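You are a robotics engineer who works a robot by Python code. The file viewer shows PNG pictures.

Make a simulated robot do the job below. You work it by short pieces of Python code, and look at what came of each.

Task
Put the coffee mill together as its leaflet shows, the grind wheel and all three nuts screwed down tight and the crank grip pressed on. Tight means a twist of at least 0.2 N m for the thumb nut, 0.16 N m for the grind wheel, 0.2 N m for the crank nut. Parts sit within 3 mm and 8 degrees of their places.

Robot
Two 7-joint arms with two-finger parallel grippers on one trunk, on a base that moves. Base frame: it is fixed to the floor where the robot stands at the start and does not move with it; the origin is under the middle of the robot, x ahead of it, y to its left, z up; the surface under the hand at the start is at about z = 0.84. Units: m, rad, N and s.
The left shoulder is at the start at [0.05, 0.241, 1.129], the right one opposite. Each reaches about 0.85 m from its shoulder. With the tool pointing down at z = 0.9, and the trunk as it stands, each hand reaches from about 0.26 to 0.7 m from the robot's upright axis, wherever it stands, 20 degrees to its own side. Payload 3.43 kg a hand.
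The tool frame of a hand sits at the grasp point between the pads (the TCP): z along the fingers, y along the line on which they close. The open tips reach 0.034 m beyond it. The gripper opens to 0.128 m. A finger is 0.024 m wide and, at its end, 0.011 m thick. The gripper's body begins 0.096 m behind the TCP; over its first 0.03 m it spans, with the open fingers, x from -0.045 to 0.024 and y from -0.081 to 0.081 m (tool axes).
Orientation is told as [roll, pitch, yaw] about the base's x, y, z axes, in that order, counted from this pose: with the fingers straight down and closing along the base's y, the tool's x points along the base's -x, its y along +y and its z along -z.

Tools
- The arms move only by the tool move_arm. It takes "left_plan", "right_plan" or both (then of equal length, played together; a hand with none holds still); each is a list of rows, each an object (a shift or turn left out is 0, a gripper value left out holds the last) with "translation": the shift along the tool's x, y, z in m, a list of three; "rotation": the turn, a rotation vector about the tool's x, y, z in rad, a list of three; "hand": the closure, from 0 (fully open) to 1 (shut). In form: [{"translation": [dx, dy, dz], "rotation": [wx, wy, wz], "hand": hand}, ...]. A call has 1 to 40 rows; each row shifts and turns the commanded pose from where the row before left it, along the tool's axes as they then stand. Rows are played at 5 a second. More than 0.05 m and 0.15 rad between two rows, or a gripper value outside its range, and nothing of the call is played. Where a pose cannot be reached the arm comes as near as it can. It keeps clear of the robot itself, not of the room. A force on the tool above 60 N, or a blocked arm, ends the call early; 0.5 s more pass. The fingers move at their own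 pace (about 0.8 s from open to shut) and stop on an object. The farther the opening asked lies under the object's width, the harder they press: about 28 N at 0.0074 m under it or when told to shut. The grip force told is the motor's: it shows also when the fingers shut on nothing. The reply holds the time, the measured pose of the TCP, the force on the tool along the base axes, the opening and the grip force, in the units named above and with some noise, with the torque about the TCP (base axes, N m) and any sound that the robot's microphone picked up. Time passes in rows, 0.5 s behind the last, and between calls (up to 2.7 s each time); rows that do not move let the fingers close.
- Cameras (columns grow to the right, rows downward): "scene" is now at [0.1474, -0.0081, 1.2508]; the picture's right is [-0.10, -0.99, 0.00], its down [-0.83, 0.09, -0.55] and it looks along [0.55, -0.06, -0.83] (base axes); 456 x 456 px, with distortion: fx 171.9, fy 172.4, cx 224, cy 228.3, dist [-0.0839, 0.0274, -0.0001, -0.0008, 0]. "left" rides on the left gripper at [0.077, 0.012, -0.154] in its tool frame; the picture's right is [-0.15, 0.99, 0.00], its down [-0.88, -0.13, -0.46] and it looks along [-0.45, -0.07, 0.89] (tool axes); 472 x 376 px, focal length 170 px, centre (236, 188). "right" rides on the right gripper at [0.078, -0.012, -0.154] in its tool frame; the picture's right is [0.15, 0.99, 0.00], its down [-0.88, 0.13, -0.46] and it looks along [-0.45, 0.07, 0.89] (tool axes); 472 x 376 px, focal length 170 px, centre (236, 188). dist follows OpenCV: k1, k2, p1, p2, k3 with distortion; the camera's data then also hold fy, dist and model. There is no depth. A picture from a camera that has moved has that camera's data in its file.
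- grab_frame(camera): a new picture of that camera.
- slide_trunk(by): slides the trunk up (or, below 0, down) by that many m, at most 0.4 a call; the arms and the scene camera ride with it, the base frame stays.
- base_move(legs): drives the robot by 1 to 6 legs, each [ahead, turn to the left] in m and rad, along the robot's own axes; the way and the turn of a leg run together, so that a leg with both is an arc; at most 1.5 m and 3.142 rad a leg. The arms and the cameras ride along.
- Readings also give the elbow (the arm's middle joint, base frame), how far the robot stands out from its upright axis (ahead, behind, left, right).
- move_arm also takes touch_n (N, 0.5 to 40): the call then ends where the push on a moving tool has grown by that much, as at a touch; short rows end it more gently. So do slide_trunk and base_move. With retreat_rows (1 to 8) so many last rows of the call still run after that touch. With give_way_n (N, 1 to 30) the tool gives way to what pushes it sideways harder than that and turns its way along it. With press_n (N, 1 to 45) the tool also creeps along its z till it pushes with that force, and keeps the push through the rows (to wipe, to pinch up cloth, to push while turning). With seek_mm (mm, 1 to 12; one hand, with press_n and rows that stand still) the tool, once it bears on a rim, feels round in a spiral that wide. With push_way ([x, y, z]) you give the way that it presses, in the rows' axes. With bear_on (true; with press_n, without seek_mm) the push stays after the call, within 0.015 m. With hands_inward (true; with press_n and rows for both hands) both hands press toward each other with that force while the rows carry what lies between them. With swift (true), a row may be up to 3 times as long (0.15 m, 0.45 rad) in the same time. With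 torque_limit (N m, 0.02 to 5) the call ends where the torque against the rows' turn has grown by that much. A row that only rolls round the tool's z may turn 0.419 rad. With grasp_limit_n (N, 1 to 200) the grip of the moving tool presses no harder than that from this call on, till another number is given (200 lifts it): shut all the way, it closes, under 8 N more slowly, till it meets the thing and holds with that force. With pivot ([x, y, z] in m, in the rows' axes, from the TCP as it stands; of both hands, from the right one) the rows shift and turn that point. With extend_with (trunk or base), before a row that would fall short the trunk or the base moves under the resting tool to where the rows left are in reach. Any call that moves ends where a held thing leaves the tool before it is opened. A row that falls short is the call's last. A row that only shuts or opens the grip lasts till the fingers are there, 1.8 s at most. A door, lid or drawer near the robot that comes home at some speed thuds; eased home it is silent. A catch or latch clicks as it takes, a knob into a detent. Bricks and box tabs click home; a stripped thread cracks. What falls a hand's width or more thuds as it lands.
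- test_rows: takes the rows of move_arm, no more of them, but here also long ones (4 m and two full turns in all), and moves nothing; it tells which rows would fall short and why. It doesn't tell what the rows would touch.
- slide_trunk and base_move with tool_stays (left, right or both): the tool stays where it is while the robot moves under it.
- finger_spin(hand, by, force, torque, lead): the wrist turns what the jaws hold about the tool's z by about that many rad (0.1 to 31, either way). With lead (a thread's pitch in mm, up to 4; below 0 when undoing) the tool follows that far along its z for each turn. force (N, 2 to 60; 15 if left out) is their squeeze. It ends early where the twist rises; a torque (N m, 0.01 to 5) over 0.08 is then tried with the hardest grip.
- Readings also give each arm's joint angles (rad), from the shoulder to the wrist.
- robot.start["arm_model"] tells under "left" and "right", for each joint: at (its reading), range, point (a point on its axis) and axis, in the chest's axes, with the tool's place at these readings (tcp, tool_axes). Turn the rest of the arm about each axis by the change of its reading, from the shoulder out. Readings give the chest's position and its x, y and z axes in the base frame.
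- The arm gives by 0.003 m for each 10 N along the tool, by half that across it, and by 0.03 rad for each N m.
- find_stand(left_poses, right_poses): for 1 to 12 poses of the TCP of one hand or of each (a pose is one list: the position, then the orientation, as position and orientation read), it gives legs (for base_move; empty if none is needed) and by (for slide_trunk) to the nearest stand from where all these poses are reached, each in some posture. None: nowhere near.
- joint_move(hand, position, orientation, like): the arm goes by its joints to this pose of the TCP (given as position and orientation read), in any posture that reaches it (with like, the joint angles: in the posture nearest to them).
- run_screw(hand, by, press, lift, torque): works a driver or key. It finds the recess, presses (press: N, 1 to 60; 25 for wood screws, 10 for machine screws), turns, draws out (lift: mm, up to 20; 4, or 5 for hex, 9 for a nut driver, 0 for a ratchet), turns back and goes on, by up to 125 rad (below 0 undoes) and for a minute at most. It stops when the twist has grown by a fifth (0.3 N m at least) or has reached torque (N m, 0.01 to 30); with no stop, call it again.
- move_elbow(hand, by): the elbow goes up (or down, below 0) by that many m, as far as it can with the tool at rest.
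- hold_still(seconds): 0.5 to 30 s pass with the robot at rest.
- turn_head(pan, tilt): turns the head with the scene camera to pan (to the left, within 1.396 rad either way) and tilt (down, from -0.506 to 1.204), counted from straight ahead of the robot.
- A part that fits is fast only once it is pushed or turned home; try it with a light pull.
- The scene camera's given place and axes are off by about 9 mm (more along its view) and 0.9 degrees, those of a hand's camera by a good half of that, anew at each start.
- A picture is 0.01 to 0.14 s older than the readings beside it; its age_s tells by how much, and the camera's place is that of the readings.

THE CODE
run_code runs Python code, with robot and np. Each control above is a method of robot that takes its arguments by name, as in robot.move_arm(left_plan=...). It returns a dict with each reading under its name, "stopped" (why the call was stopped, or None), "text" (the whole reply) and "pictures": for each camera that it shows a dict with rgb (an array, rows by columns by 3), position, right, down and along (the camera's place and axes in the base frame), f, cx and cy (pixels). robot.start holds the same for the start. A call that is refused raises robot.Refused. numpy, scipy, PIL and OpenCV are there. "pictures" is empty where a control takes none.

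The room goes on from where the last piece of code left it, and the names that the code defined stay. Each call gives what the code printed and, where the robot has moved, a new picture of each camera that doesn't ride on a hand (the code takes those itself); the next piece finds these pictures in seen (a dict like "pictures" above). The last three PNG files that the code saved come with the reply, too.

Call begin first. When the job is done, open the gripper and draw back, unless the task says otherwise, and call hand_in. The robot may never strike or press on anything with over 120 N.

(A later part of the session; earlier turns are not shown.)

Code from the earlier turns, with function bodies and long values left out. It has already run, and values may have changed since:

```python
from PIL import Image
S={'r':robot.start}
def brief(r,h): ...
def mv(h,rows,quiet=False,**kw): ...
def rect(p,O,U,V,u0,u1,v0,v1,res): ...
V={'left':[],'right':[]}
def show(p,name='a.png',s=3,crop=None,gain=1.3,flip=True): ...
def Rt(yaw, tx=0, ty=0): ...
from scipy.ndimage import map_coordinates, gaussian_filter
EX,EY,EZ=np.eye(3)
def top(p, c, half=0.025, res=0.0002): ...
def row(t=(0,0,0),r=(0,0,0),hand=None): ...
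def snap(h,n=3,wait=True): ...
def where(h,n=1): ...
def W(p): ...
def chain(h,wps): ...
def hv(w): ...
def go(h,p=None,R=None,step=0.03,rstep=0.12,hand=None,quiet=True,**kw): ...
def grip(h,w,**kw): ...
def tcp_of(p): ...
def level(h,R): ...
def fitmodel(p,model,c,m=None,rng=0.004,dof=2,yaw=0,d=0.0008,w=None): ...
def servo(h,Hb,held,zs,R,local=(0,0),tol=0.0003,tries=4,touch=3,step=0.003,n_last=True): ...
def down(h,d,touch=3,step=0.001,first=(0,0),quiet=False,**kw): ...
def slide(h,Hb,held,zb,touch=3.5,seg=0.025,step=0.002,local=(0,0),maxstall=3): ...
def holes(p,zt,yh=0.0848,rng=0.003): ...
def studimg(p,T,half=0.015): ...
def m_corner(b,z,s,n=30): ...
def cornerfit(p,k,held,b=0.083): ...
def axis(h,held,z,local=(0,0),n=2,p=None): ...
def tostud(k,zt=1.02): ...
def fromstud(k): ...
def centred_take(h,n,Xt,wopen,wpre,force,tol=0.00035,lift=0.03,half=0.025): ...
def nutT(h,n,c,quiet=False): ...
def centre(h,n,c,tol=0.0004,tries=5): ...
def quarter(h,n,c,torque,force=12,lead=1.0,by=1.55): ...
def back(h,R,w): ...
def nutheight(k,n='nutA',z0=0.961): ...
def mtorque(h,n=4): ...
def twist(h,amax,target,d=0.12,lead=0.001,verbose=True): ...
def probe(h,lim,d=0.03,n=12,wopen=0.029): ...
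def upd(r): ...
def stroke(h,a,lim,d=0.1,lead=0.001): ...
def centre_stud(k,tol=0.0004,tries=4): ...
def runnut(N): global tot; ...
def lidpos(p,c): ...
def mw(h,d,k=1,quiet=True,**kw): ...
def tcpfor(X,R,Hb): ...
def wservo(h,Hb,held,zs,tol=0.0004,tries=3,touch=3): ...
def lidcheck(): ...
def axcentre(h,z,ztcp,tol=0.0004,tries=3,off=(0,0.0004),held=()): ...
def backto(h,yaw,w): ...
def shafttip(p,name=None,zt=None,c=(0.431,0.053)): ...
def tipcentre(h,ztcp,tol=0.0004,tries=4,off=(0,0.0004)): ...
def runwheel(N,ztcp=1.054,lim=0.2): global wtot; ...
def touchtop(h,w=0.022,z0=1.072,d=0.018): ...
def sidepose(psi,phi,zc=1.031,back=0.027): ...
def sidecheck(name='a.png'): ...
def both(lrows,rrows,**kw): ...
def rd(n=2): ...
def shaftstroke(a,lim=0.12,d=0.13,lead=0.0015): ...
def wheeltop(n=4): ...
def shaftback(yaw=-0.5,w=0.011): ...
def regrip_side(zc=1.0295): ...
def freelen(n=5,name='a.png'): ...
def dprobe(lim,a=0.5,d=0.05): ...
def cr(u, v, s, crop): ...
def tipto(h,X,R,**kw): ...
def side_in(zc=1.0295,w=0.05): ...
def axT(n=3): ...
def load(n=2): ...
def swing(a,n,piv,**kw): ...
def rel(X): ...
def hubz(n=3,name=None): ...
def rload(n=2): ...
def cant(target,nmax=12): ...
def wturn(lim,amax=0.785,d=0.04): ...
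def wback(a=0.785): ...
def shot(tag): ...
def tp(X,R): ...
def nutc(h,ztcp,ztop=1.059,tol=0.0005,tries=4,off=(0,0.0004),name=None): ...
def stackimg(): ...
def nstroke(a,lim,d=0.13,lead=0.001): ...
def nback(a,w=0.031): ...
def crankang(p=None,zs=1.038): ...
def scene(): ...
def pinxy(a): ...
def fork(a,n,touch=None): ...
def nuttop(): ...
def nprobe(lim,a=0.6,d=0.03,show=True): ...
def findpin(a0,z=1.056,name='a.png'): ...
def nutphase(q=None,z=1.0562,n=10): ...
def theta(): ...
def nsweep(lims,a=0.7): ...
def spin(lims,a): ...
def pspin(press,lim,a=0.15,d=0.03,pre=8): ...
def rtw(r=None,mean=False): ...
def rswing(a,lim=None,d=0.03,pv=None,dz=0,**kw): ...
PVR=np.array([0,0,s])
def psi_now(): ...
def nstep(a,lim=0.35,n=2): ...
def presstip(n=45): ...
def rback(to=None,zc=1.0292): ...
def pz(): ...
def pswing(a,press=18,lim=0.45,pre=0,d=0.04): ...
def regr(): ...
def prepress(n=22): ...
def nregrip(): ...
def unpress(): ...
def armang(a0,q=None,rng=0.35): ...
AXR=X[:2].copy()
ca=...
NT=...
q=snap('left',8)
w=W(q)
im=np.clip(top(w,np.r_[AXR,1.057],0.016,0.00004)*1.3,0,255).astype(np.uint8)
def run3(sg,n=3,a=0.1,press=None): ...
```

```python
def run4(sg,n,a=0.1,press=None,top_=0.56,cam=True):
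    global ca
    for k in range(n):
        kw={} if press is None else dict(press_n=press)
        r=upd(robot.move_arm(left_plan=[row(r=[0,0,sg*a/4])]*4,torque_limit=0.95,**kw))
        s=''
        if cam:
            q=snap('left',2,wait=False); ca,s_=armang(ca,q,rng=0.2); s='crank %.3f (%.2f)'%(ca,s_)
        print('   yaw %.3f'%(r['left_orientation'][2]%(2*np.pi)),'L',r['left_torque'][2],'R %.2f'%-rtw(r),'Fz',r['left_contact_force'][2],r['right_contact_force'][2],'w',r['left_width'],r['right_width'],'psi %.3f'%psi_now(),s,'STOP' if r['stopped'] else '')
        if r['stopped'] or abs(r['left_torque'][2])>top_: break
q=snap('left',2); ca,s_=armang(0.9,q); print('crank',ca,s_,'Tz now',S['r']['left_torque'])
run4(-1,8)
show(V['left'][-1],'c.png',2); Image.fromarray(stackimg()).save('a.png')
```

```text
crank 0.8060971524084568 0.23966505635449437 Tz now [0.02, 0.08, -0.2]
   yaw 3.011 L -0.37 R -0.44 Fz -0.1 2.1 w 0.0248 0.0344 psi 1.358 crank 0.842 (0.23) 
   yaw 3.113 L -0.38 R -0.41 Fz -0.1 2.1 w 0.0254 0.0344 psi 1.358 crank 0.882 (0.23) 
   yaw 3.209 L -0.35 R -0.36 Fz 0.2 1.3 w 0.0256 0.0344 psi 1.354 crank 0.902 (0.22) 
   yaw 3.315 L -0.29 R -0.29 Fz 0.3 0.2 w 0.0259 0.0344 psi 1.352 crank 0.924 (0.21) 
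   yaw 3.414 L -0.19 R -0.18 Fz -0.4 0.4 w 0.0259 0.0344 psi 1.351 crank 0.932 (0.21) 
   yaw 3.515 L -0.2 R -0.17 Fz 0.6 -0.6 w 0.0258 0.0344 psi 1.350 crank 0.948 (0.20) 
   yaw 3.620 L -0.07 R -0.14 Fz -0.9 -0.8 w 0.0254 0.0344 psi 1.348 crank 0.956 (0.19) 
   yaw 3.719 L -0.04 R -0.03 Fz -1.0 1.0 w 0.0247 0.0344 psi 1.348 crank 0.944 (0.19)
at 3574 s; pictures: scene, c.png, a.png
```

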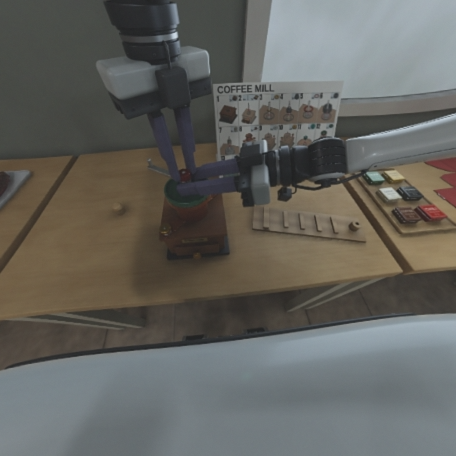

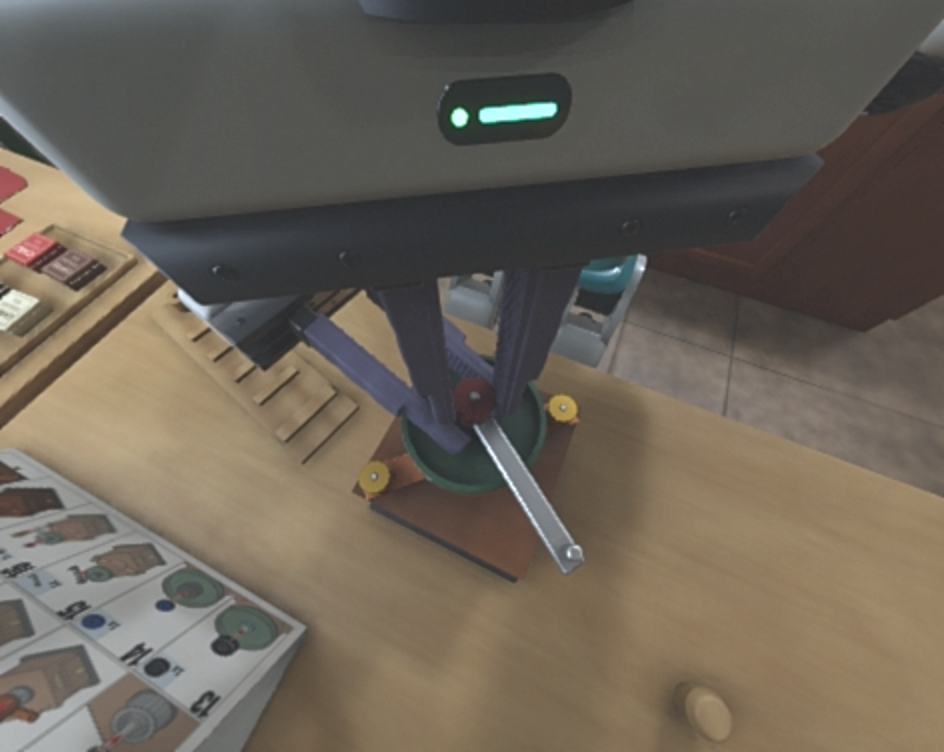

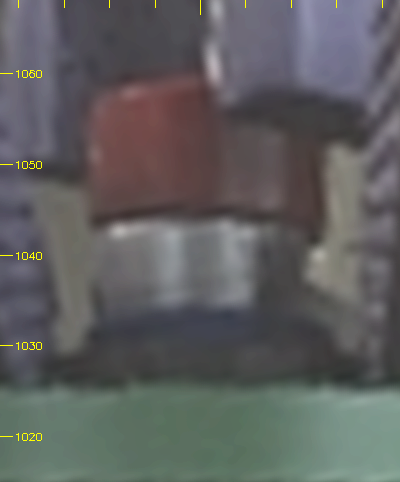

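```python
grip('left',0.031,quiet=True); mv('left',[row()]*2,quiet=True); mw('left',[0,0,0.02],3)
rback(psi_now(),1.0305)
def nutview():
    go('left',np.r_[pinxy(0.75),1.10],Rt(0.75),step=0.02,rstep=0.14); q=snap('left',6)
    ph=nutphase(q); c=armang(0.75,q); print('  nut phase %.3f (%.2f)'%ph,'crank %.3f'%c[0],'nut-crank %.3f'%((ph[0]-c[0])%(np.pi/5)))
    return np.clip(top(W(q),np.r_[AXR,1.0562],0.02,0.0001)*1.3,0,255).astype(np.uint8)
mw('left',[0,0,0.01],1); n0=nutview()
go('left',[0.432,0.054,1.108],Rt(3.05),step=0.02,rstep=0.14)
p,X=nutc('left',1.084,ztop=1.0562)
m=nregrip(); r,tu=nprobe(0.2,0.5,d=0.03); m=nregrip()
run4(1,3,top_=0.39,cam=False)
grip('left',0.031,quiet=True); mv('left',[row()]*2,quiet=True); mw('left',[0,0,0.028],3)
n1=nutview(); Image.fromarray(np.hstack([n0,n1])).save('a.png')
```

```text
regrip psi 1.344 pivot [ 431.7   54.9 1030.8] w 0.0342 RF [-0.2, 0.3, 0.3] Tz -0.01 LF [-0.3, 0.4, -0.3]
  nut phase 0.143 (0.32) crank 0.964 nut-crank 0.436
  nut err [-0.18 -0.34  0.23] world [ 432.    53.2 1056.2] tcp [ 432.3   53.2 1084.2]
   w 0.0241 L [ 0.08  1.81  0.05  0.08  0.   -0.01] R [-0.34 -1.07  0.04 -0.01  0.05 -0.01]
limit 0.20 turned 0.023 of 0.50 STOP end Tz L -0.14 R 0.17 w 0.0241 0.0342 Fz 0.4 -0.4 []
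   w 0.0241 L [ 0.01  0.49  0.13 -0.01 -0.01 -0.01] R [-0.22  0.03 -0.   -0.03  0.05  0.01]
   yaw 2.940 L 0.24 R 0.22 Fz 1.3 0.5 w 0.0241 0.0342 psi 1.333  
   yaw 2.840 L 0.31 R 0.35 Fz 0.0 -0.7 w 0.0241 0.0342 psi 1.332  
   yaw 2.746 L 0.35 R 0.35 Fz 0.6 0.5 w 0.0241 0.0342 psi 1.330  
  nut phase -0.093 (0.36) crank 0.716 nut-crank 0.448
at 3612 s; pictures: scene, a.png
```

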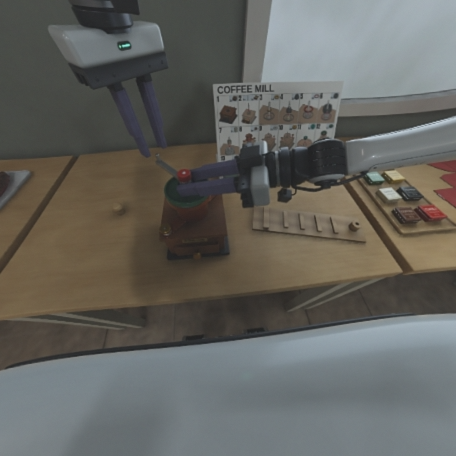

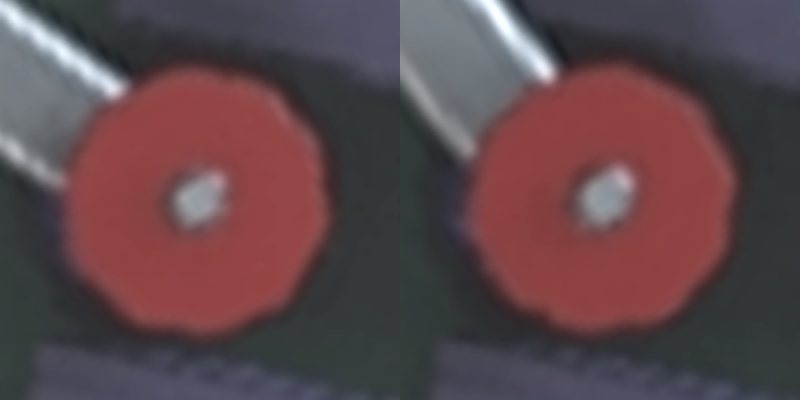

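```python
def wheelside(n=14):
    p=snap('right',n); w=W(p); t,Ra=tcp_of(p)
    # unroll the near side of the wheel and of the nut, by the angle from the hand's heading
    ps=np.arctan2(Ra[1,2],Ra[0,2]); c=(t+Ra@PVR)[:2]
    an=ps+np.pi+np.linspace(-1.0,1.0,500); out=[]
    for r_,z0,z1 in ((0.0128,1.044,1.055),(0.0180,1.020,1.034)):
        zz=np.linspace(z1,z0,int((z1-z0)/0.00007))
        P=np.stack([c[0]+r_*np.cos(an)[None]+0*zz[:,None],c[1]+r_*np.sin(an)[None]+0*zz[:,None],zz[:,None]+0*an[None]],-1)
        d=P.reshape(-1,3)-w['position']; u=w['cx']+w['f']*(d@w['right'])/(d@w['along']); v=w['cy']+w['f']*(d@w['down'])/(d@w['along'])
        im=np.stack([map_coordinates(w['rgb'][...,k].astype(float),[v,u],order=3) for k in range(3)],-1).reshape(len(zz),500,3)
        out.append(np.clip(im*(1.3 if r_<0.015 else 4.0)-(0 if r_<0.015 else 60),0,255))
    return np.vstack(out).astype(np.uint8)
def closeview():
    go('left',[0.371,0.113,1.115],Rt(2.356),step=0.02,rstep=0.14); go('left',[0.371,0.113,1.005],Rt(2.356),step=0.02,touch_n=5)
    q=snap('left',10); go('left',[0.371,0.113,1.115],Rt(2.356),step=0.02)
    return np.clip(top(W(q),np.r_[AXR,1.0277],0.028,0.0001)*4-40,0,255).astype(np.uint8),q
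mw('left',[0,0,0.015],1)
a0=wheelside(); c0,q0=closeview()
Image.fromarray(a0).save('a.png'); Image.fromarray(c0).save('b.png')
```

```text
at 3623 s; pictures: scene, a.png, b.png
```

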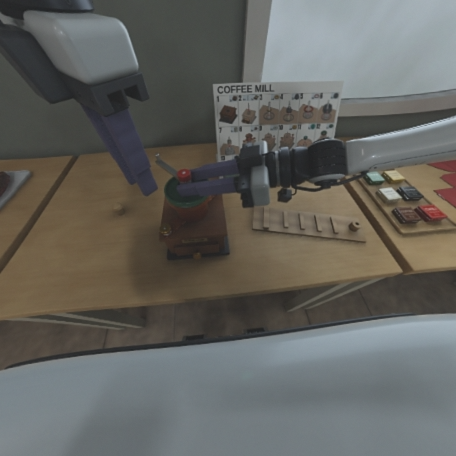

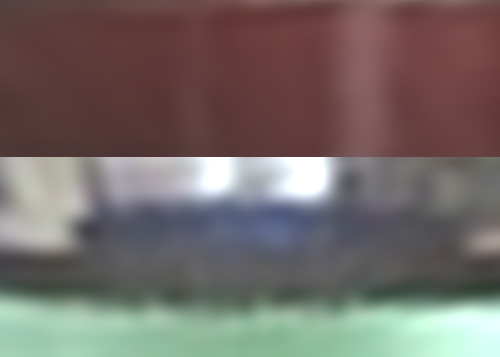

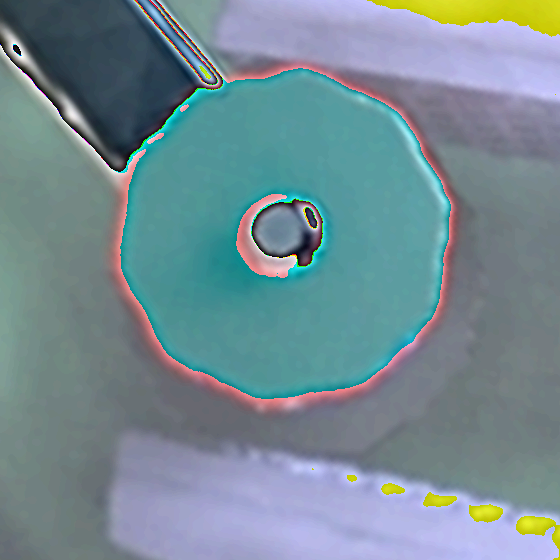

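```python
def wheelimg(q,z=1.0277):
    im=top(W(q),np.r_[AXR,z],0.028,0.0001).astype(float); im=np.stack([gaussian_filter(im[...,k],2) for k in range(3)],-1)
    g=(im[...,1]-0.5*(im[...,0]+im[...,2]))/(im.mean(2)+5)
    return np.clip(128+g*900,0,255).astype(np.uint8),np.clip(im*4.5-60,0,255).astype(np.uint8)
g0,k0=wheelimg(q0)
Image.fromarray(np.hstack([np.dstack([g0]*3),k0])).save('b.png')
print(W(q0)['position'])
```

```text
[0.4156 0.0475 1.1604]
at 3623 s; pictures: b.png
```

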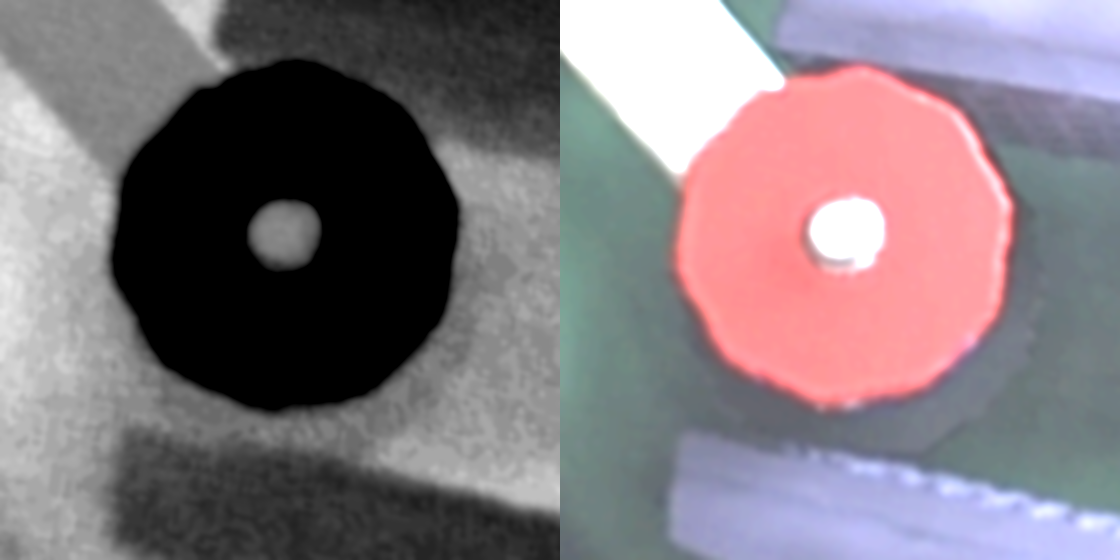

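```python
def heights(p):
    w=W(p); t,Ra=tcp_of(p); cam=w['position']
    c=np.array([0.4320,0.0533]); d=c-cam[:2]; D=np.linalg.norm(d); d/=D; U=np.array([d[1],-d[0],0]); d3=np.r_[d,0]
    if not(0.17<D<0.22 and cam[2]<1.04): return None
    res=0.00005
    # lateral place of the nut
    im=rect(w,np.r_[c,0],U,EZ,-0.022,0.022,1.047,1.050,0.0001).astype(float); red=((im[...,0]-im[...,1])/(im.sum(2)+30)).mean(0)
    if red.max()<0.08: return None
    def prof(r_,u0,hw,z0,z1):
        im=rect(w,np.r_[c,0]-d3*r_,U,EZ,u0-hw,u0+hw,z0,z1,res).astype(float).mean(1); return im,z1-np.arange(len(im))*res
    xs=np.where(red>red.max()*0.4)[0]; u0=(xs.min()+xs.max())/2*0.0001-0.022
    def edge(f,z,sg,z0,z1):
        g=np.gradient(gaussian_filter(f,6))*sg; ok=(z>z0)&(z<z1); g=np.where(ok,g,0); k=np.argmax(g); s=slice(max(k-16,0),k+17); gg=np.clip(g[s],0,None)**2
        return (gg*z[s]).sum()/gg.sum()
    im,z=prof(0.0118,u0,0.004,1.02,1.065)
    hubtop=edge(im[:,1],z,1,1.038,1.047); hubbot=edge(im[:,0]+im[:,1],z,-1,1.028,1.037)
    im,z=prof(0.05,0,0.008,1.005,1.032); gr=im[:,1]-0.5*(im[:,0]+im[:,2])
    rim=edge(im[:,1],z,1,1.016,1.027)
    return np.array([hubtop-rim,hubbot-rim,rim])*1000,np.arctan2(Ra[1,2],Ra[0,2]),cam[2],D
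n0_=len(V['right']); print(n0_)
for i in range(470,n0_):
    p=V['right'][i]
    try: h=heights(p)
    except Exception as e: h=None
    if h is not None: print(i,'hubtop %.2f hubbot %.2f rim %.1f'%tuple(h[0]),'psi %.2f camz %.3f D %.3f w %.4f'%(h[1],h[2],h[3],p['w']))
```

```text
585
518 hubtop 23.92 hubbot 15.13 rim 1020.0 psi 1.10 camz 1.005 D 0.197 w 0.0457
519 hubtop 23.90 hubbot 15.23 rim 1019.9 psi 1.10 camz 1.005 D 0.197 w 0.0359
520 hubtop 23.91 hubbot 15.24 rim 1019.9 psi 1.10 camz 1.005 D 0.197 w 0.0358
521 hubtop 23.55 hubbot 14.88 rim 1019.9 psi 1.10 camz 1.005 D 0.197 w 0.0358
522 hubtop 23.52 hubbot 14.72 rim 1019.8 psi 1.10 camz 1.005 D 0.197 w 0.0355
523 hubtop 23.35 hubbot 14.69 rim 1019.9 psi 1.10 camz 1.005 D 0.198 w 0.0355
524 hubtop 22.68 hubbot 13.93 rim 1019.9 psi 1.10 camz 1.005 D 0.198 w 0.0342
525 hubtop 22.26 hubbot 13.43 rim 1020.2 psi 1.10 camz 1.006 D 0.198 w 0.0342
526 hubtop 22.11 hubbot 13.21 rim 1020.2 psi 1.10 camz 1.005 D 0.198 w 0.0342
527 hubtop 21.52 hubbot 12.80 rim 1020.2 psi 1.10 camz 1.005 D 0.198 w 0.0342
528 hubtop 21.58 hubbot 12.79 rim 1020.3 psi 1.10 camz 1.005 D 0.198 w 0.0342
529 hubtop 21.56 hubbot 12.76 rim 1020.2 psi 1.10 camz 1.005 D 0.198 w 0.0342
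530 hubtop 21.57 hubbot 12.74 rim 1020.3 psi 1.10 camz 1.005 D 0.198 w 0.0342
531 hubtop 21.57 hubbot 12.72 rim 1020.3 psi 1.10 camz 1.005 D 0.198 w 0.0342
532 hubtop 21.59 hubbot 12.62 rim 1020.2 psi 1.10 camz 1.005 D 0.198 w 0.0342
533 hubtop 21.57 hubbot 12.75 rim 1020.3 psi 1.10 camz 1.005 D 0.198 w 0.0342
534 hubtop 21.60 hubbot 12.75 rim 1020.2 psi 1.10 camz 1.005 D 0.198 w 0.0342
535 hubtop 21.36 hubbot 12.52 rim 1020.3 psi 1.09 camz 1.005 D 0.198 w 0.0342
536 hubtop 21.36 hubbot 12.54 rim 1020.4 psi 1.08 camz 1.005 D 0.198 w 0.0342
537 hubtop 21.38 hubbot 12.58 rim 1019.4 psi 1.09 camz 1.005 D 0.199 w 0.0342
538 hubtop 21.43 hubbot 12.58 rim 1019.4 psi 1.09 camz 1.005 D 0.199 w 0.0342
539 hubtop 21.39 hubbot 12.57 rim 1019.4 psi 1.09 camz 1.004 D 0.199 w 0.0342
540 hubtop 20.74 hubbot 11.59 rim 1020.0 psi 1.06 camz 1.005 D 0.198 w 0.0554
541 hubtop 21.32 hubbot 12.46 rim 1020.3 psi 1.06 camz 1.005 D 0.198 w 0.0554
542 hubtop 21.35 hubbot 12.49 rim 1020.2 psi 1.06 camz 1.005 D 0.198 w 0.0442
543 hubtop 21.36 hubbot 12.51 rim 1020.2 psi 1.06 camz 1.005 D 0.198 w 0.0442
544 hubtop 21.47 hubbot 12.53 rim 1020.2 psi 1.06 camz 1.005 D 0.198 w 0.0366
545 hubtop 21.42 hubbot 12.42 rim 1019.9 psi 1.06 camz 1.005 D 0.199 w 0.0366
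546 hubtop 21.52 hubbot 12.49 rim 1020.9 psi 1.19 camz 1.005 D 0.200 w 0.0346
547 hubtop 21.38 hubbot 12.35 rim 1020.0 psi 0.80 camz 1.005 D 0.200 w 0.0346
548 hubtop 21.57 hubbot 12.56 rim 1020.5 psi 1.57 camz 1.005 D 0.197 w 0.0347
549 hubtop 21.51 hubbot 12.41 rim 1019.9 psi 0.80 camz 1.005 D 0.198 w 0.0344
550 hubtop 21.03 hubbot 12.11 rim 1020.7 psi 1.30 camz 1.007 D 0.196 w 0.0344
551 hubtop 21.54 hubbot 12.54 rim 1021.3 psi 1.31 camz 1.007 D 0.196 w 0.0344
552 hubtop 21.84 hubbot 13.00 rim 1020.5 psi 1.31 camz 1.007 D 0.197 w 0.0344
553 hubtop 22.02 hubbot 13.02 rim 1020.4 psi 1.30 camz 1.006 D 0.199 w 0.0342
554 hubtop 22.01 hubbot 13.01 rim 1020.4 psi 1.30 camz 1.006 D 0.199 w 0.0342
555 hubtop 22.01 hubbot 12.96 rim 1020.1 psi 0.81 camz 1.006 D 0.199 w 0.0342
556 hubtop 21.98 hubbot 13.04 rim 1019.1 psi 1.60 camz 1.006 D 0.198 w 0.0344
557 hubtop 22.04 hubbot 13.16 rim 1019.2 psi 1.60 camz 1.006 D 0.198 w 0.0344
558 hubtop 22.21 hubbot 13.31 rim 1019.3 psi 1.45 camz 1.004 D 0.198 w 0.0344
559 hubtop 21.69 hubbot 12.79 rim 1019.4 psi 1.28 camz 1.004 D 0.197 w 0.0344
560 hubtop 21.84 hubbot 12.96 rim 1020.8 psi 1.13 camz 1.005 D 0.197 w 0.0344
561 hubtop 21.93 hubbot 13.02 rim 1019.0 psi 0.96 camz 1.003 D 0.198 w 0.0344
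562 hubtop 22.12 hubbot 13.02 rim 1020.1 psi 1.75 camz 1.009 D 0.197 w 0.0345
563 hubtop 22.03 hubbot 13.21 rim 1020.1 psi 1.75 camz 1.006 D 0.196 w 0.0345
564 hubtop 21.94 hubbot 13.18 rim 1019.6 psi 1.46 camz 1.003 D 0.195 w 0.0345
565 hubtop 21.83 hubbot 13.05 rim 1019.5 psi 1.18 camz 1.001 D 0.196 w 0.0344
566 hubtop 21.94 hubbot 12.87 rim 1019.9 psi 1.08 camz 0.999 D 0.198 w 0.0344
567 hubtop 21.98 hubbot 12.83 rim 1019.7 psi 1.09 camz 0.995 D 0.197 w 0.0344
568 hubtop 22.12 hubbot 12.80 rim 1020.5 psi 0.80 camz 0.995 D 0.198 w 0.0344
569 hubtop 22.15 hubbot 13.08 rim 1019.9 psi 1.59 camz 0.991 D 0.197 w 0.0344
570 hubtop 22.11 hubbot 12.85 rim 1020.2 psi 0.80 camz 0.989 D 0.197 w 0.0341
571 hubtop 21.54 hubbot 12.58 rim 1020.3 psi 1.19 camz 0.998 D 0.199 w 0.0460
572 hubtop 21.83 hubbot 12.95 rim 1019.8 psi 1.20 camz 1.006 D 0.197 w 0.0442
573 hubtop 21.68 hubbot 12.82 rim 1020.1 psi 1.19 camz 1.007 D 0.196 w 0.0442
574 hubtop 21.58 hubbot 12.81 rim 1020.1 psi 1.19 camz 1.007 D 0.197 w 0.0345
575 hubtop 21.53 hubbot 12.67 rim 1019.6 psi 1.19 camz 1.006 D 0.198 w 0.0345
576 hubtop 20.85 hubbot 12.12 rim 1019.8 psi 1.19 camz 0.999 D 0.197 w 0.0343
577 hubtop 21.66 hubbot 12.75 rim 1019.6 psi 1.61 camz 1.002 D 0.197 w 0.0345
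578 hubtop 20.72 hubbot 14.97 rim 1020.6 psi 1.33 camz 1.002 D 0.195 w 0.0341
579 hubtop 21.31 hubbot 12.59 rim 1020.0 psi 1.36 camz 1.003 D 0.196 w 0.0443
580 hubtop 21.40 hubbot 12.49 rim 1020.3 psi 1.37 camz 1.002 D 0.196 w 0.0443
581 hubtop 21.33 hubbot 12.44 rim 1020.0 psi 1.36 camz 1.000 D 0.196 w 0.0562
582 hubtop 20.93 hubbot 12.41 rim 1020.1 psi 1.34 camz 1.003 D 0.197 w 0.0344
583 hubtop 21.50 hubbot 12.69 rim 1019.8 psi 1.35 camz 1.003 D 0.198 w 0.0344
584 hubtop 21.38 hubbot 12.56 rim 1019.5 psi 1.34 camz 1.002 D 0.198 w 0.0342
at 3623 s; pictures: none, as the robot has not moved
```

```python
def wheelh(p,dbg=False):
    w=W(p); t,Ra=tcp_of(p); cam=w['position']
    c=np.array([0.4320,0.0533]); d=c-cam[:2]; D=np.linalg.norm(d); d/=D; U=np.array([d[1],-d[0],0]); d3=np.r_[d,0]
    if not(0.17<D<0.22 and 0.995<cam[2]<1.02): return None
    res=0.00005
    def edge(f,z,sg,z0,z1):
        g=np.gradient(gaussian_filter(f,6))*sg; ok=(z>z0)&(z<z1); g=np.where(ok,g,0); k=np.argmax(g); s=slice(max(k-16,0),k+17); gg=np.clip(g[s],0,None)**2
        return (gg*z[s]).sum()/(gg.sum()+1e-9),g[k]*20
    im=rect(w,np.r_[c,0]-d3*0.05,U,EZ,-0.008,0.008,1.005,1.032,res).astype(float).mean(1); z=1.032-np.arange(len(im))*res
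    rim,_=edge(im[:,1],z,1,1.016,1.027)
    im=rect(w,np.r_[c,0],U,EZ,-0.022,0.022,1.047,1.050,0.0001).astype(float); red=((im[...,0]-im[...,1])/(im.sum(2)+30)).mean(0)
    if red.max()>0.08:
        xs=np.where(red>red.max()*0.4)[0]; u0=(xs.min()+xs.max())/2*0.0001-0.022; kind='nut'; wd=(xs.max()-xs.min())*0.1
    else:
        im=rect(w,np.r_[c,0],U,EZ,-0.008,0.008,1.046,1.052,0.0001).astype(float).mean((0,2)); gr=np.abs(np.gradient(gaussian_filter(im,2))); u0=(gr*np.arange(len(gr))).sum()/gr.sum()*0.0001-0.008; kind='bare'; wd=0
    out=[]
    for sg in (-1,1):
        a,b=sorted((u0+sg*0.0138,u0+sg*0.0153))
        im=rect(w,np.r_[c,0]-d3*0.0105,U,EZ,a,b,1.02,1.04,res).astype(float).mean((1,2)); z=1.04-np.arange(len(im))*res
        e,g=edge(im,z,-1,rim+0.005,rim+0.011); out+=[(e-rim)*1000,g]
    return out,kind,wd,np.arctan2(Ra[1,2],Ra[0,2])
for i in range(380,len(V['right'])):
    p=V['right'][i]
    try: h=wheelh(p)
    except Exception as e: h=None
    if h is not None and max(h[0][1],h[0][3])>8: print(i,'L %.2f (%.0f)  R %.2f (%.0f)'%tuple(h[0]),h[1],'%.1f'%h[2],'psi %.2f w %.4f'%(h[3],p['w']))
```

```text
393 L 6.82 (2)  R 10.92 (10) bare 0.0 psi 1.10 w 0.0368
394 L 5.10 (1)  R 10.94 (9) bare 0.0 psi 1.10 w 0.0368
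395 L 10.88 (24)  R 10.96 (5) bare 0.0 psi 1.10 w 0.0368
396 L 10.73 (39)  R 10.79 (28) bare 0.0 psi 1.10 w 0.0368
397 L 10.76 (38)  R 10.82 (28) bare 0.0 psi 1.10 w 0.0368
398 L 10.90 (23)  R 10.76 (23) bare 0.0 psi 1.10 w 0.0368
399 L 10.90 (24)  R 10.76 (22) bare 0.0 psi 1.10 w 0.0368
400 L 10.36 (39)  R 10.33 (27) bare 0.0 psi 1.10 w 0.0436
401 L 10.41 (36)  R 9.85 (37) bare 0.0 psi 1.10 w 0.0436
402 L 9.89 (37)  R 9.95 (28) bare 0.0 psi 1.10 w 0.0368
403 L 9.89 (37)  R 9.95 (28) bare 0.0 psi 1.10 w 0.0368
404 L 9.38 (32)  R 9.79 (36) bare 0.0 psi 1.10 w 0.0361
405 L 9.67 (40)  R 9.41 (29) bare 0.0 psi 1.10 w 0.0361
406 L 8.38 (35)  R 8.39 (28) bare 0.0 psi 1.10 w 0.0436
407 L 8.46 (41)  R 8.17 (30) bare 0.0 psi 1.10 w 0.0436
408 L 8.45 (44)  R 8.17 (28) bare 0.0 psi 1.10 w 0.0368
409 L 7.95 (35)  R 8.37 (40) bare 0.0 psi 1.10 w 0.0368
410 L 8.11 (43)  R 8.00 (27) bare 0.0 psi 1.10 w 0.0368
411 L 7.99 (43)  R 7.93 (28) bare 0.0 psi 1.10 w 0.0436
412 L 8.04 (43)  R 7.90 (28) bare 0.0 psi 1.10 w 0.0436
413 L 8.17 (43)  R 8.13 (26) bare 0.0 psi 1.10 w 0.0364
414 L 8.29 (42)  R 7.80 (38) bare 0.0 psi 1.10 w 0.0436
415 L 8.28 (42)  R 7.81 (36) bare 0.0 psi 1.10 w 0.0436
416 L 8.22 (34)  R 8.08 (29) bare 0.0 psi 1.10 w 0.0344
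417 L 8.25 (39)  R 7.97 (34) bare 0.0 psi 1.10 w 0.0444
418 L 8.24 (35)  R 7.94 (33) bare 0.0 psi 1.10 w 0.0444
427 L 8.03 (42)  R 7.48 (42) bare 0.0 psi 1.10 w 0.0458
428 L 8.06 (35)  R 8.44 (14) bare 0.0 psi 1.10 w 0.0344
429 L 8.29 (43)  R 8.03 (3) bare 0.0 psi 1.10 w 0.0344
430 L 8.36 (43)  R 5.82 (2) bare 0.0 psi 1.10 w 0.0344
431 L 10.49 (9)  R 7.68 (19) bare 0.0 psi 1.10 w 0.0344
432 L 5.43 (3)  R 7.32 (15) bare 0.0 psi 1.10 w 0.0464
518 L 7.88 (38)  R 7.61 (31) nut 25.7 psi 1.10 w 0.0457
519 L 8.11 (34)  R 7.74 (34) nut 27.3 psi 1.10 w 0.0359
520 L 8.08 (33)  R 7.72 (35) nut 27.0 psi 1.10 w 0.0358
521 L 10.66 (20)  R 5.15 (8) nut 21.8 psi 1.10 w 0.0358
522 L 8.11 (31)  R 7.76 (34) nut 27.2 psi 1.10 w 0.0355
523 L 10.76 (7)  R 5.38 (10) nut 21.0 psi 1.10 w 0.0355
524 L 10.69 (11)  R 5.37 (8) nut 22.1 psi 1.10 w 0.0342
525 L 8.30 (30)  R 7.89 (32) nut 27.0 psi 1.10 w 0.0342
526 L 8.22 (25)  R 7.94 (26) nut 26.8 psi 1.10 w 0.0342
528 L 8.21 (25)  R 7.74 (33) nut 23.7 psi 1.10 w 0.0342
529 L 8.17 (25)  R 9.55 (41) nut 26.8 psi 1.10 w 0.0342
530 L 8.25 (25)  R 7.75 (35) nut 25.7 psi 1.10 w 0.0342
531 L 8.24 (25)  R 7.75 (35) nut 25.9 psi 1.10 w 0.0342
532 L 8.27 (23)  R 7.74 (35) nut 26.1 psi 1.10 w 0.0342
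533 L 8.26 (25)  R 7.79 (33) nut 26.2 psi 1.10 w 0.0342
534 L 8.31 (24)  R 7.79 (29) nut 26.0 psi 1.10 w 0.0342
535 L 10.69 (27)  R 10.58 (17) nut 22.7 psi 1.09 w 0.0342
536 L 8.33 (19)  R 7.82 (11) nut 26.1 psi 1.08 w 0.0342
537 L 8.26 (22)  R 9.96 (9) nut 25.5 psi 1.09 w 0.0342
538 L 8.25 (20)  R 7.51 (22) nut 26.0 psi 1.09 w 0.0342
539 L 8.28 (19)  R 7.61 (31) nut 26.1 psi 1.09 w 0.0342
541 L 8.08 (24)  R 7.71 (33) nut 25.5 psi 1.06 w 0.0554
542 L 8.22 (26)  R 7.74 (34) nut 25.5 psi 1.06 w 0.0442
543 L 8.27 (28)  R 7.82 (32) nut 25.6 psi 1.06 w 0.0442
544 L 7.97 (19)  R 7.91 (30) nut 25.5 psi 1.06 w 0.0366
545 L 7.81 (20)  R 7.75 (28) nut 25.7 psi 1.06 w 0.0366
546 L 10.64 (10)  R 7.73 (33) nut 26.5 psi 1.19 w 0.0346
547 L 8.03 (17)  R 7.53 (37) nut 26.7 psi 0.80 w 0.0346
548 L 7.93 (21)  R 8.00 (15) nut 25.6 psi 1.57 w 0.0347
549 L 7.79 (13)  R 7.87 (18) nut 26.5 psi 0.80 w 0.0344
551 L 10.75 (8)  R 10.68 (31) nut 26.1 psi 1.31 w 0.0344
552 L 7.64 (6)  R 9.23 (79) nut 25.7 psi 1.31 w 0.0344
553 L 7.80 (10)  R 9.68 (73) nut 26.2 psi 1.30 w 0.0342
554 L 7.76 (9)  R 9.66 (68) nut 26.4 psi 1.30 w 0.0342
555 L 7.76 (20)  R 9.36 (67) nut 27.3 psi 0.81 w 0.0342
556 L 7.74 (32)  R 10.42 (80) nut 25.8 psi 1.60 w 0.0344
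557 L 7.90 (32)  R 10.43 (82) nut 25.8 psi 1.60 w 0.0344
558 L 8.28 (15)  R 10.07 (58) nut 26.6 psi 1.45 w 0.0344
559 L 10.47 (8)  R 9.58 (64) nut 25.8 psi 1.28 w 0.0344
560 L 7.85 (20)  R 9.77 (71) nut 26.9 psi 1.13 w 0.0344
561 L 8.08 (18)  R 9.65 (59) nut 27.0 psi 0.96 w 0.0344
562 L 7.99 (26)  R 7.99 (41) nut 25.2 psi 1.75 w 0.0345
563 L 8.04 (30)  R 7.68 (48) nut 25.2 psi 1.75 w 0.0345
564 L 7.82 (26)  R 7.85 (10) nut 25.9 psi 1.46 w 0.0345
565 L 10.51 (11)  R 7.83 (21) nut 25.6 psi 1.18 w 0.0344
566 L 7.70 (25)  R 7.65 (27) nut 25.9 psi 1.08 w 0.0344
568 L 8.20 (27)  R 8.00 (34) nut 26.2 psi 0.80 w 0.0344
571 L 7.81 (16)  R 7.75 (19) nut 25.8 psi 1.19 w 0.0460
572 L 8.36 (16)  R 7.87 (12) nut 25.8 psi 1.20 w 0.0442
573 L 8.22 (14)  R 7.81 (18) nut 25.4 psi 1.19 w 0.0442
575 L 10.68 (8)  R 10.61 (12) nut 22.8 psi 1.19 w 0.0345
576 L 10.49 (8)  R 6.62 (13) nut 20.5 psi 1.19 w 0.0343
577 L 8.39 (55)  R 7.83 (9) nut 25.9 psi 1.61 w 0.0345
579 L 8.26 (27)  R 8.20 (15) nut 25.9 psi 1.36 w 0.0443
580 L 7.98 (18)  R 7.90 (10) nut 25.4 psi 1.37 w 0.0443
581 L 7.55 (22)  R 7.66 (13) nut 25.7 psi 1.36 w 0.0562
583 L 7.93 (17)  R 8.20 (12) nut 25.9 psi 1.35 w 0.0344
584 L 8.06 (21)  R 7.83 (14) nut 26.0 psi 1.34 w 0.0342
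at 3623 s; pictures: none, as the robot has not moved
```

```python
h0=heights(snap('right',8))[0]
go('left',[0.432,0.054,1.112],Rt(2.85),step=0.02,rstep=0.14,hand=hv(0.031))
t,Ra=where('right'); ez=Ra.T@EZ
r=upd(robot.move_arm(right_plan=[row()]*6,press_n=12,push_way=[float(-x) for x in ez],bear_on=True)); m=rd(1); print(np.round(m[6:],2),pz())
p,X=nutc('left',1.0835,ztop=1.0562)
m=nregrip(); r,tu=nprobe(0.2,0.5,d=0.03); m=nregrip()
run4(1,5,top_=0.41,cam=False)
grip('left',0.031,quiet=True); mv('left',[row()]*2,quiet=True); mw('left',[0,0,0.03],3)
unpress()
n1=nutview(); p=snap('right',8); print(h0,heights(p)[0],wheelh(p)[0])
Image.fromarray(n1).save('a.png')
```

```text
[ 0.45 -1.17 12.69  0.09 -0.04  0.01] 1.0294000395172858
  nut err [-0.73  0.21 -0.55] world [ 431.1   54.9 1056.2] tcp [ 431.9   55.3 1082.9]
   w 0.0246 L [-0.02  0.4   0.11  0.01 -0.   -0.02] R [-0.11 -0.78 11.03  0.21 -0.07  0.03]
limit 0.20 turned 0.072 of 0.50 STOP end Tz L -0.03 R 0.02 w 0.0242 0.0342 Fz 0.2 10.8 []
   w 0.0242 L [-1.18 -1.6  -0.12 -0.12  0.06  0.  ] R [ 0.19  0.69 12.6   0.22  0.02 -0.01]
   yaw 2.688 L 0.31 R 0.37 Fz 1.6 12.5 w 0.0242 0.0342 psi 1.334  
   yaw 2.594 L 0.43 R 0.42 Fz -0.4 10.4 w 0.0244 0.0342 psi 1.334  
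   right unloaded [0.2 2.1 1.6] pz 1.0300
  nut phase 0.057 (0.06) crank 0.716 nut-crank 0.597
[  21.4356   12.63   1019.5079] [  21.1972   12.3599 1020.3071] [np.float64(7.717930492203706), np.float64(20.445267505953097), np.float64(7.497304034243202), np.float64(11.568930761641596)]
at 3655 s; pictures: scene, a.png
```

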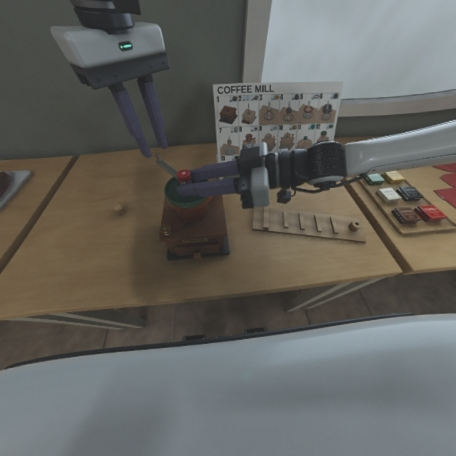

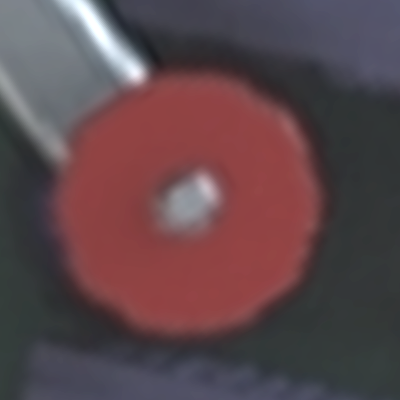

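```python
t,Ra=where('right'); ez=Ra.T@EZ
r=upd(robot.move_arm(right_plan=[row()]*6,press_n=15,push_way=[float(-x) for x in ez],bear_on=True))
go('left',[0.44,0.113,1.12],None,step=0.02)
go('left',[0.371,0.113,1.115],Rt(2.25),step=0.02,rstep=0.14,hand=hv(0.032)); go('left',[0.371,0.1125,1.01],Rt(2.25),step=0.02,touch_n=5)
p,X,Xt=centre('left','nutA',[0.371,0.113,0.958],tol=0.0005,tries=3)
t,_=where('left'); r,t=down('left',t[2]-0.9835,3,0.003)
p,X,Xt=centre('left','nutA',[0.371,0.113,0.958],tol=0.0006,tries=3)
m=nregrip(); r,tu=nprobe(0.2,0.4,d=0.03); m=nregrip()
run4(1,4,a=0.06,top_=0.385,cam=False)
grip('left',0.031,quiet=True); mv('left',[row()]*2,quiet=True)
show(snap('left',2),'c.png',2)
```

```text
centred: world [0.3708 0.1124 0.958 ] tool [-0.2888  0.7744 52.0743]
down: tcp [0.3705 0.113  0.9826] F [0.2, 0.2, 0.5] T [0.0, -0.01, -0.01] w 0.0314 free []
centred: world [0.3708 0.1131 0.958 ] tool [ 0.2914 -0.5977 24.7041]
   w 0.0234 L [ 2.42  0.07  0.26  0.04 -0.07 -0.02] R [-0.81 -0.55 14.11  0.3   0.05  0.02]
limit 0.20 turned 0.035 of 0.40 STOP end Tz L -0.12 R 0.01 w 0.0233 0.0344 Fz 0.1 13.1 []
   w 0.0235 L [ 1.2   0.91 -0.09  0.04 -0.03 -0.  ] R [-0.93 -0.41 13.99  0.3   0.02  0.02]
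   yaw 2.176 L 0.3 R -0.01 Fz 0.9 13.4 w 0.0232 0.0344 psi 1.341  
   yaw 2.115 L 0.39 R -0.03 Fz -0.1 14.0 w 0.0236 0.0344 psi 1.341
at 3682 s; pictures: scene, c.png
```

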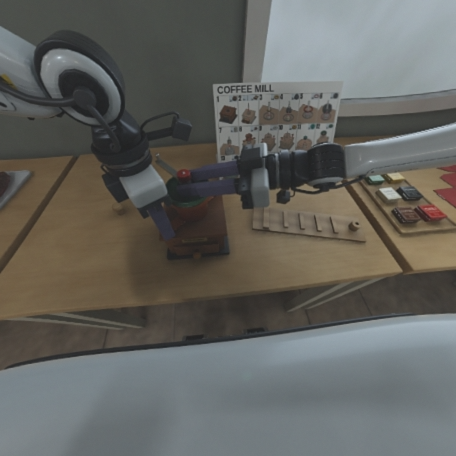

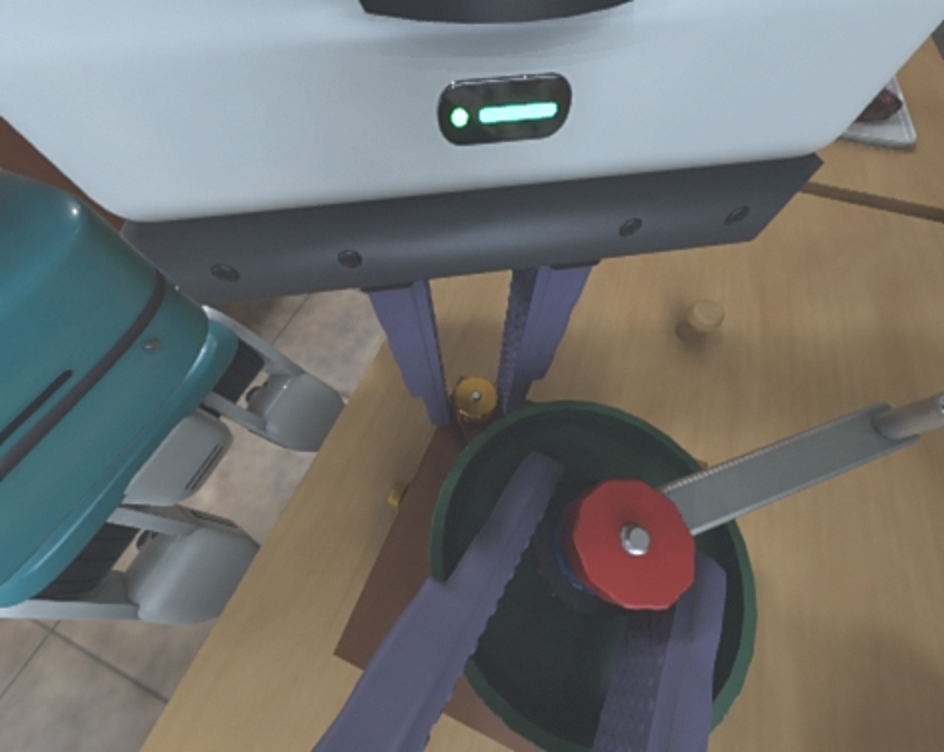

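```python
t,_=where('left'); go('left',[t[0],t[1],1.12],None,step=0.015)
go('left',[0.44,0.27,1.10],Rt(1.2),step=0.03)
unpress(); grip('right',0.056,quiet=True); mv('right',[row()]*2,quiet=True); print(pz())
mw('right',[0,0,1.040-pz()],3,touch_n=4)
ps=psi_now(); a,Rn=sidepose(ps,0.3,1.042,0.10); go('right',a,Rn,step=0.012,touch_n=4)
go('right',[0.42,-0.15,1.07],Rt(0.9,0,-0.6)); r=go('right',[0.44,-0.24,1.06],Rt(0)); brief(r,'right'); print(r['right_elbow'])
show(snap('right',2),'c.png',2)
```

```text
right unloaded [-0.3  1.3 -0.1] pz 1.0290
1.0286141075651558
   !! ['right hand out of reach, approached as far as the arm can: row 2 (row 2: joint 3, 5 at its end (1 is at the shoulder); short by 0.013 m and 0.087 rad)']
right t 3698.0 p [0.4134, -0.0571, 1.071] o [0.05, -1.155, 1.222] F [0.5, 0.3, -0.1] T [0.01, 0.01, 0.02] w 0.0563 g 0.0 stop None
   > right hand out of reach, approached as far as the arm can: row 2 (row 2: joint 3, 5 at its end (1 is at the shoulder); short by 0.013 m and 0.087 rad)
   > right joints allow a turn about the tool's z of: [4.538, -1.222]
   !! ['right hand out of reach, approached as far as the arm can: row 1 (row 1: joint 3, 5 at its end (1 is at the shoulder); short by 0.014 m and 0.105 rad)']
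right t 3698.2 p [0.4132, -0.0574, 1.0711] o [0.05, -1.155, 1.222] F [0.7, 0.3, -0.4] T [-0.02, -0.03, -0.01] w 0.0563 g 0.1 stop None
   > right hand out of reach, approached as far as the arm can: row 1 (row 1: joint 3, 5 at its end (1 is at the shoulder); short by 0.014 m and 0.105 rad)
   > right joints allow a turn about the tool's z of: [4.538, -1.396]
right t 3698.2 p [0.4132, -0.0574, 1.0711] o [0.05, -1.155, 1.222] F [0.7, 0.3, -0.4] T [-0.02, -0.03, -0.01] w 0.0563 g 0.1 stop None
   > right hand out of reach, approached as far as the arm can: row 1 (row 1: joint 3, 5 at its end (1 is at the shoulder); short by 0.014 m and 0.105 rad)
   > right joints allow a turn about the tool's z of: [4.538, -1.396]
[0.1757, -0.4812, 1.2839]
at 3699 s; pictures: scene, c.png
```

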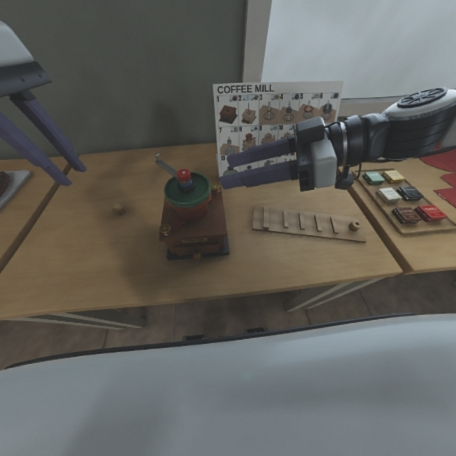

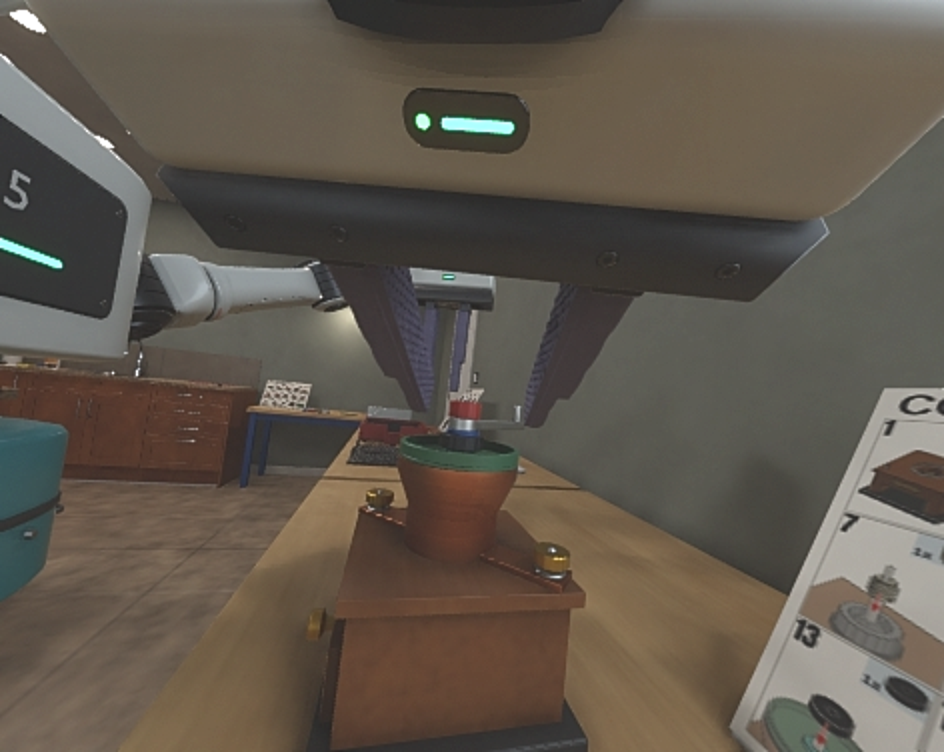

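```python
print(S['r']['right_joint angles'],[j['range'] for j in robot.start['arm_model']['right']['joints']] if 'joints' in robot.start['arm_model']['right'] else robot.start['arm_model']['right'].keys())
t,Ra=where('right')
opts={'back':[(t-0.08*Ra[:,2],Ra)],'back+down':[(t-0.08*Ra[:,2],Ra),([0.42,-0.17,1.07],Rt(0.9,0,-0.6)),([0.44,-0.24,1.06],Rt(0))],
 'yawfirst':[([0.41,-0.09,1.08],Rt(0.9,0,-1.15)),([0.42,-0.15,1.07],Rt(0.7,0,-0.6)),([0.44,-0.24,1.06],Rt(0))]}
for k,w in opts.items():
    try: print(k,robot.test_rows(right_plan=chain('right',w))['text'][:400])
    except Exception as e: print(k,e)
```

```text
[2.527, 0.922, -2.573, 2.241, -2.824, -0.283, -1.653] dict_keys(['at', 'range', 'point', 'axis', 'slides', 'tcp', 'tool_axes'])
back right hand would fall short: row 1, 2 (row 1: joint 3, 5 at its end (1 is at the shoulder); short by 0.04 m and 0.0 rad; another posture of the arm reaches the last pose; with extend_with the robot looks for a place from which the rows are in reach)
back+down right hand would fall short: row 1, 2, 3, 4, 5, 6, 7, 8, 9, 10, 11, 12, 13, 14, 15 (row 1: joint 3, 5 at its end (1 is at the shoulder); short by 0.04 m and 0.0 rad; another posture of the arm reaches the last pose; with extend_with the robot looks for a place from which the rows are in reach)
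yawfirst right hand would fall short: row 1, 2, 3, 4, 5, 6, 7, 8, 9, 10, 11, 12, 13, 14, 15 (row 1: joint 3, 5 at its end (1 is at the shoulder); short by 0.011 m and 0.105 rad; another posture of the arm reaches the last pose; with extend_with the robot looks for a place from which the rows are in reach)
at 3699 s; pictures: scene
```

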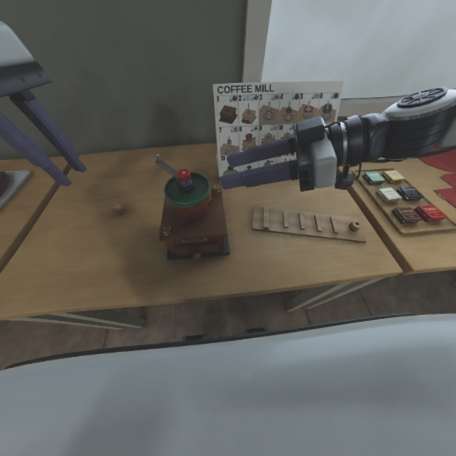

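```python
r=upd(robot.move_elbow(hand='right',by=-0.2)); print(r['right_elbow'],r['right_joint angles'],r['stopped'],r['right_position'],r['right_orientation'])
t,Ra=where('right')
opts={'back':[(t-0.08*Ra[:,2],Ra)],'back+down':[(t-0.05*Ra[:,2],Ra),([0.42,-0.17,1.07],Rt(0.9,0,-0.6)),([0.44,-0.24,1.06],Rt(0))],
 'yawfirst':[([0.41,-0.09,1.08],Rt(0.9,0,-1.15)),([0.42,-0.15,1.07],Rt(0.7,0,-0.6)),([0.44,-0.24,1.06],Rt(0))]}
for k,w in opts.items():
    try: print(k,robot.test_rows(right_plan=chain('right',w))['text'][:400])
    except Exception as e: print(k,e)
```

```text
!! ['right hand out of reach, approached as far as the arm can: row 1']
[0.1757, -0.4812, 1.2839] [2.527, 0.922, -2.573, 2.241, -2.824, -0.283, -1.653] None [0.4132, -0.0572, 1.071] [0.052, -1.158, 1.221]
back right hand would fall short: row 1, 2 (row 1: joint 3, 5 at its end (1 is at the shoulder); short by 0.04 m and 0.0 rad; another posture of the arm reaches the last pose; with extend_with the robot looks for a place from which the rows are in reach)
back+down right hand would fall short: row 1, 2, 3, 4, 5, 6, 7, 8, 9, 10, 11, 12, 13, 14, 15 (row 1: joint 3, 5 at its end (1 is at the shoulder); short by 0.025 m and 0.0 rad; another posture of the arm reaches the last pose; with extend_with the robot looks for a place from which the rows are in reach)
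yawfirst right hand would fall short: row 1, 2, 3, 4, 5, 6, 7, 8, 9, 10, 11, 12, 13, 14, 15 (row 1: joint 3, 5 at its end (1 is at the shoulder); short by 0.011 m and 0.105 rad; another posture of the arm reaches the last pose; with extend_with the robot looks for a place from which the rows are in reach)
at 3699 s; pictures: scene
```

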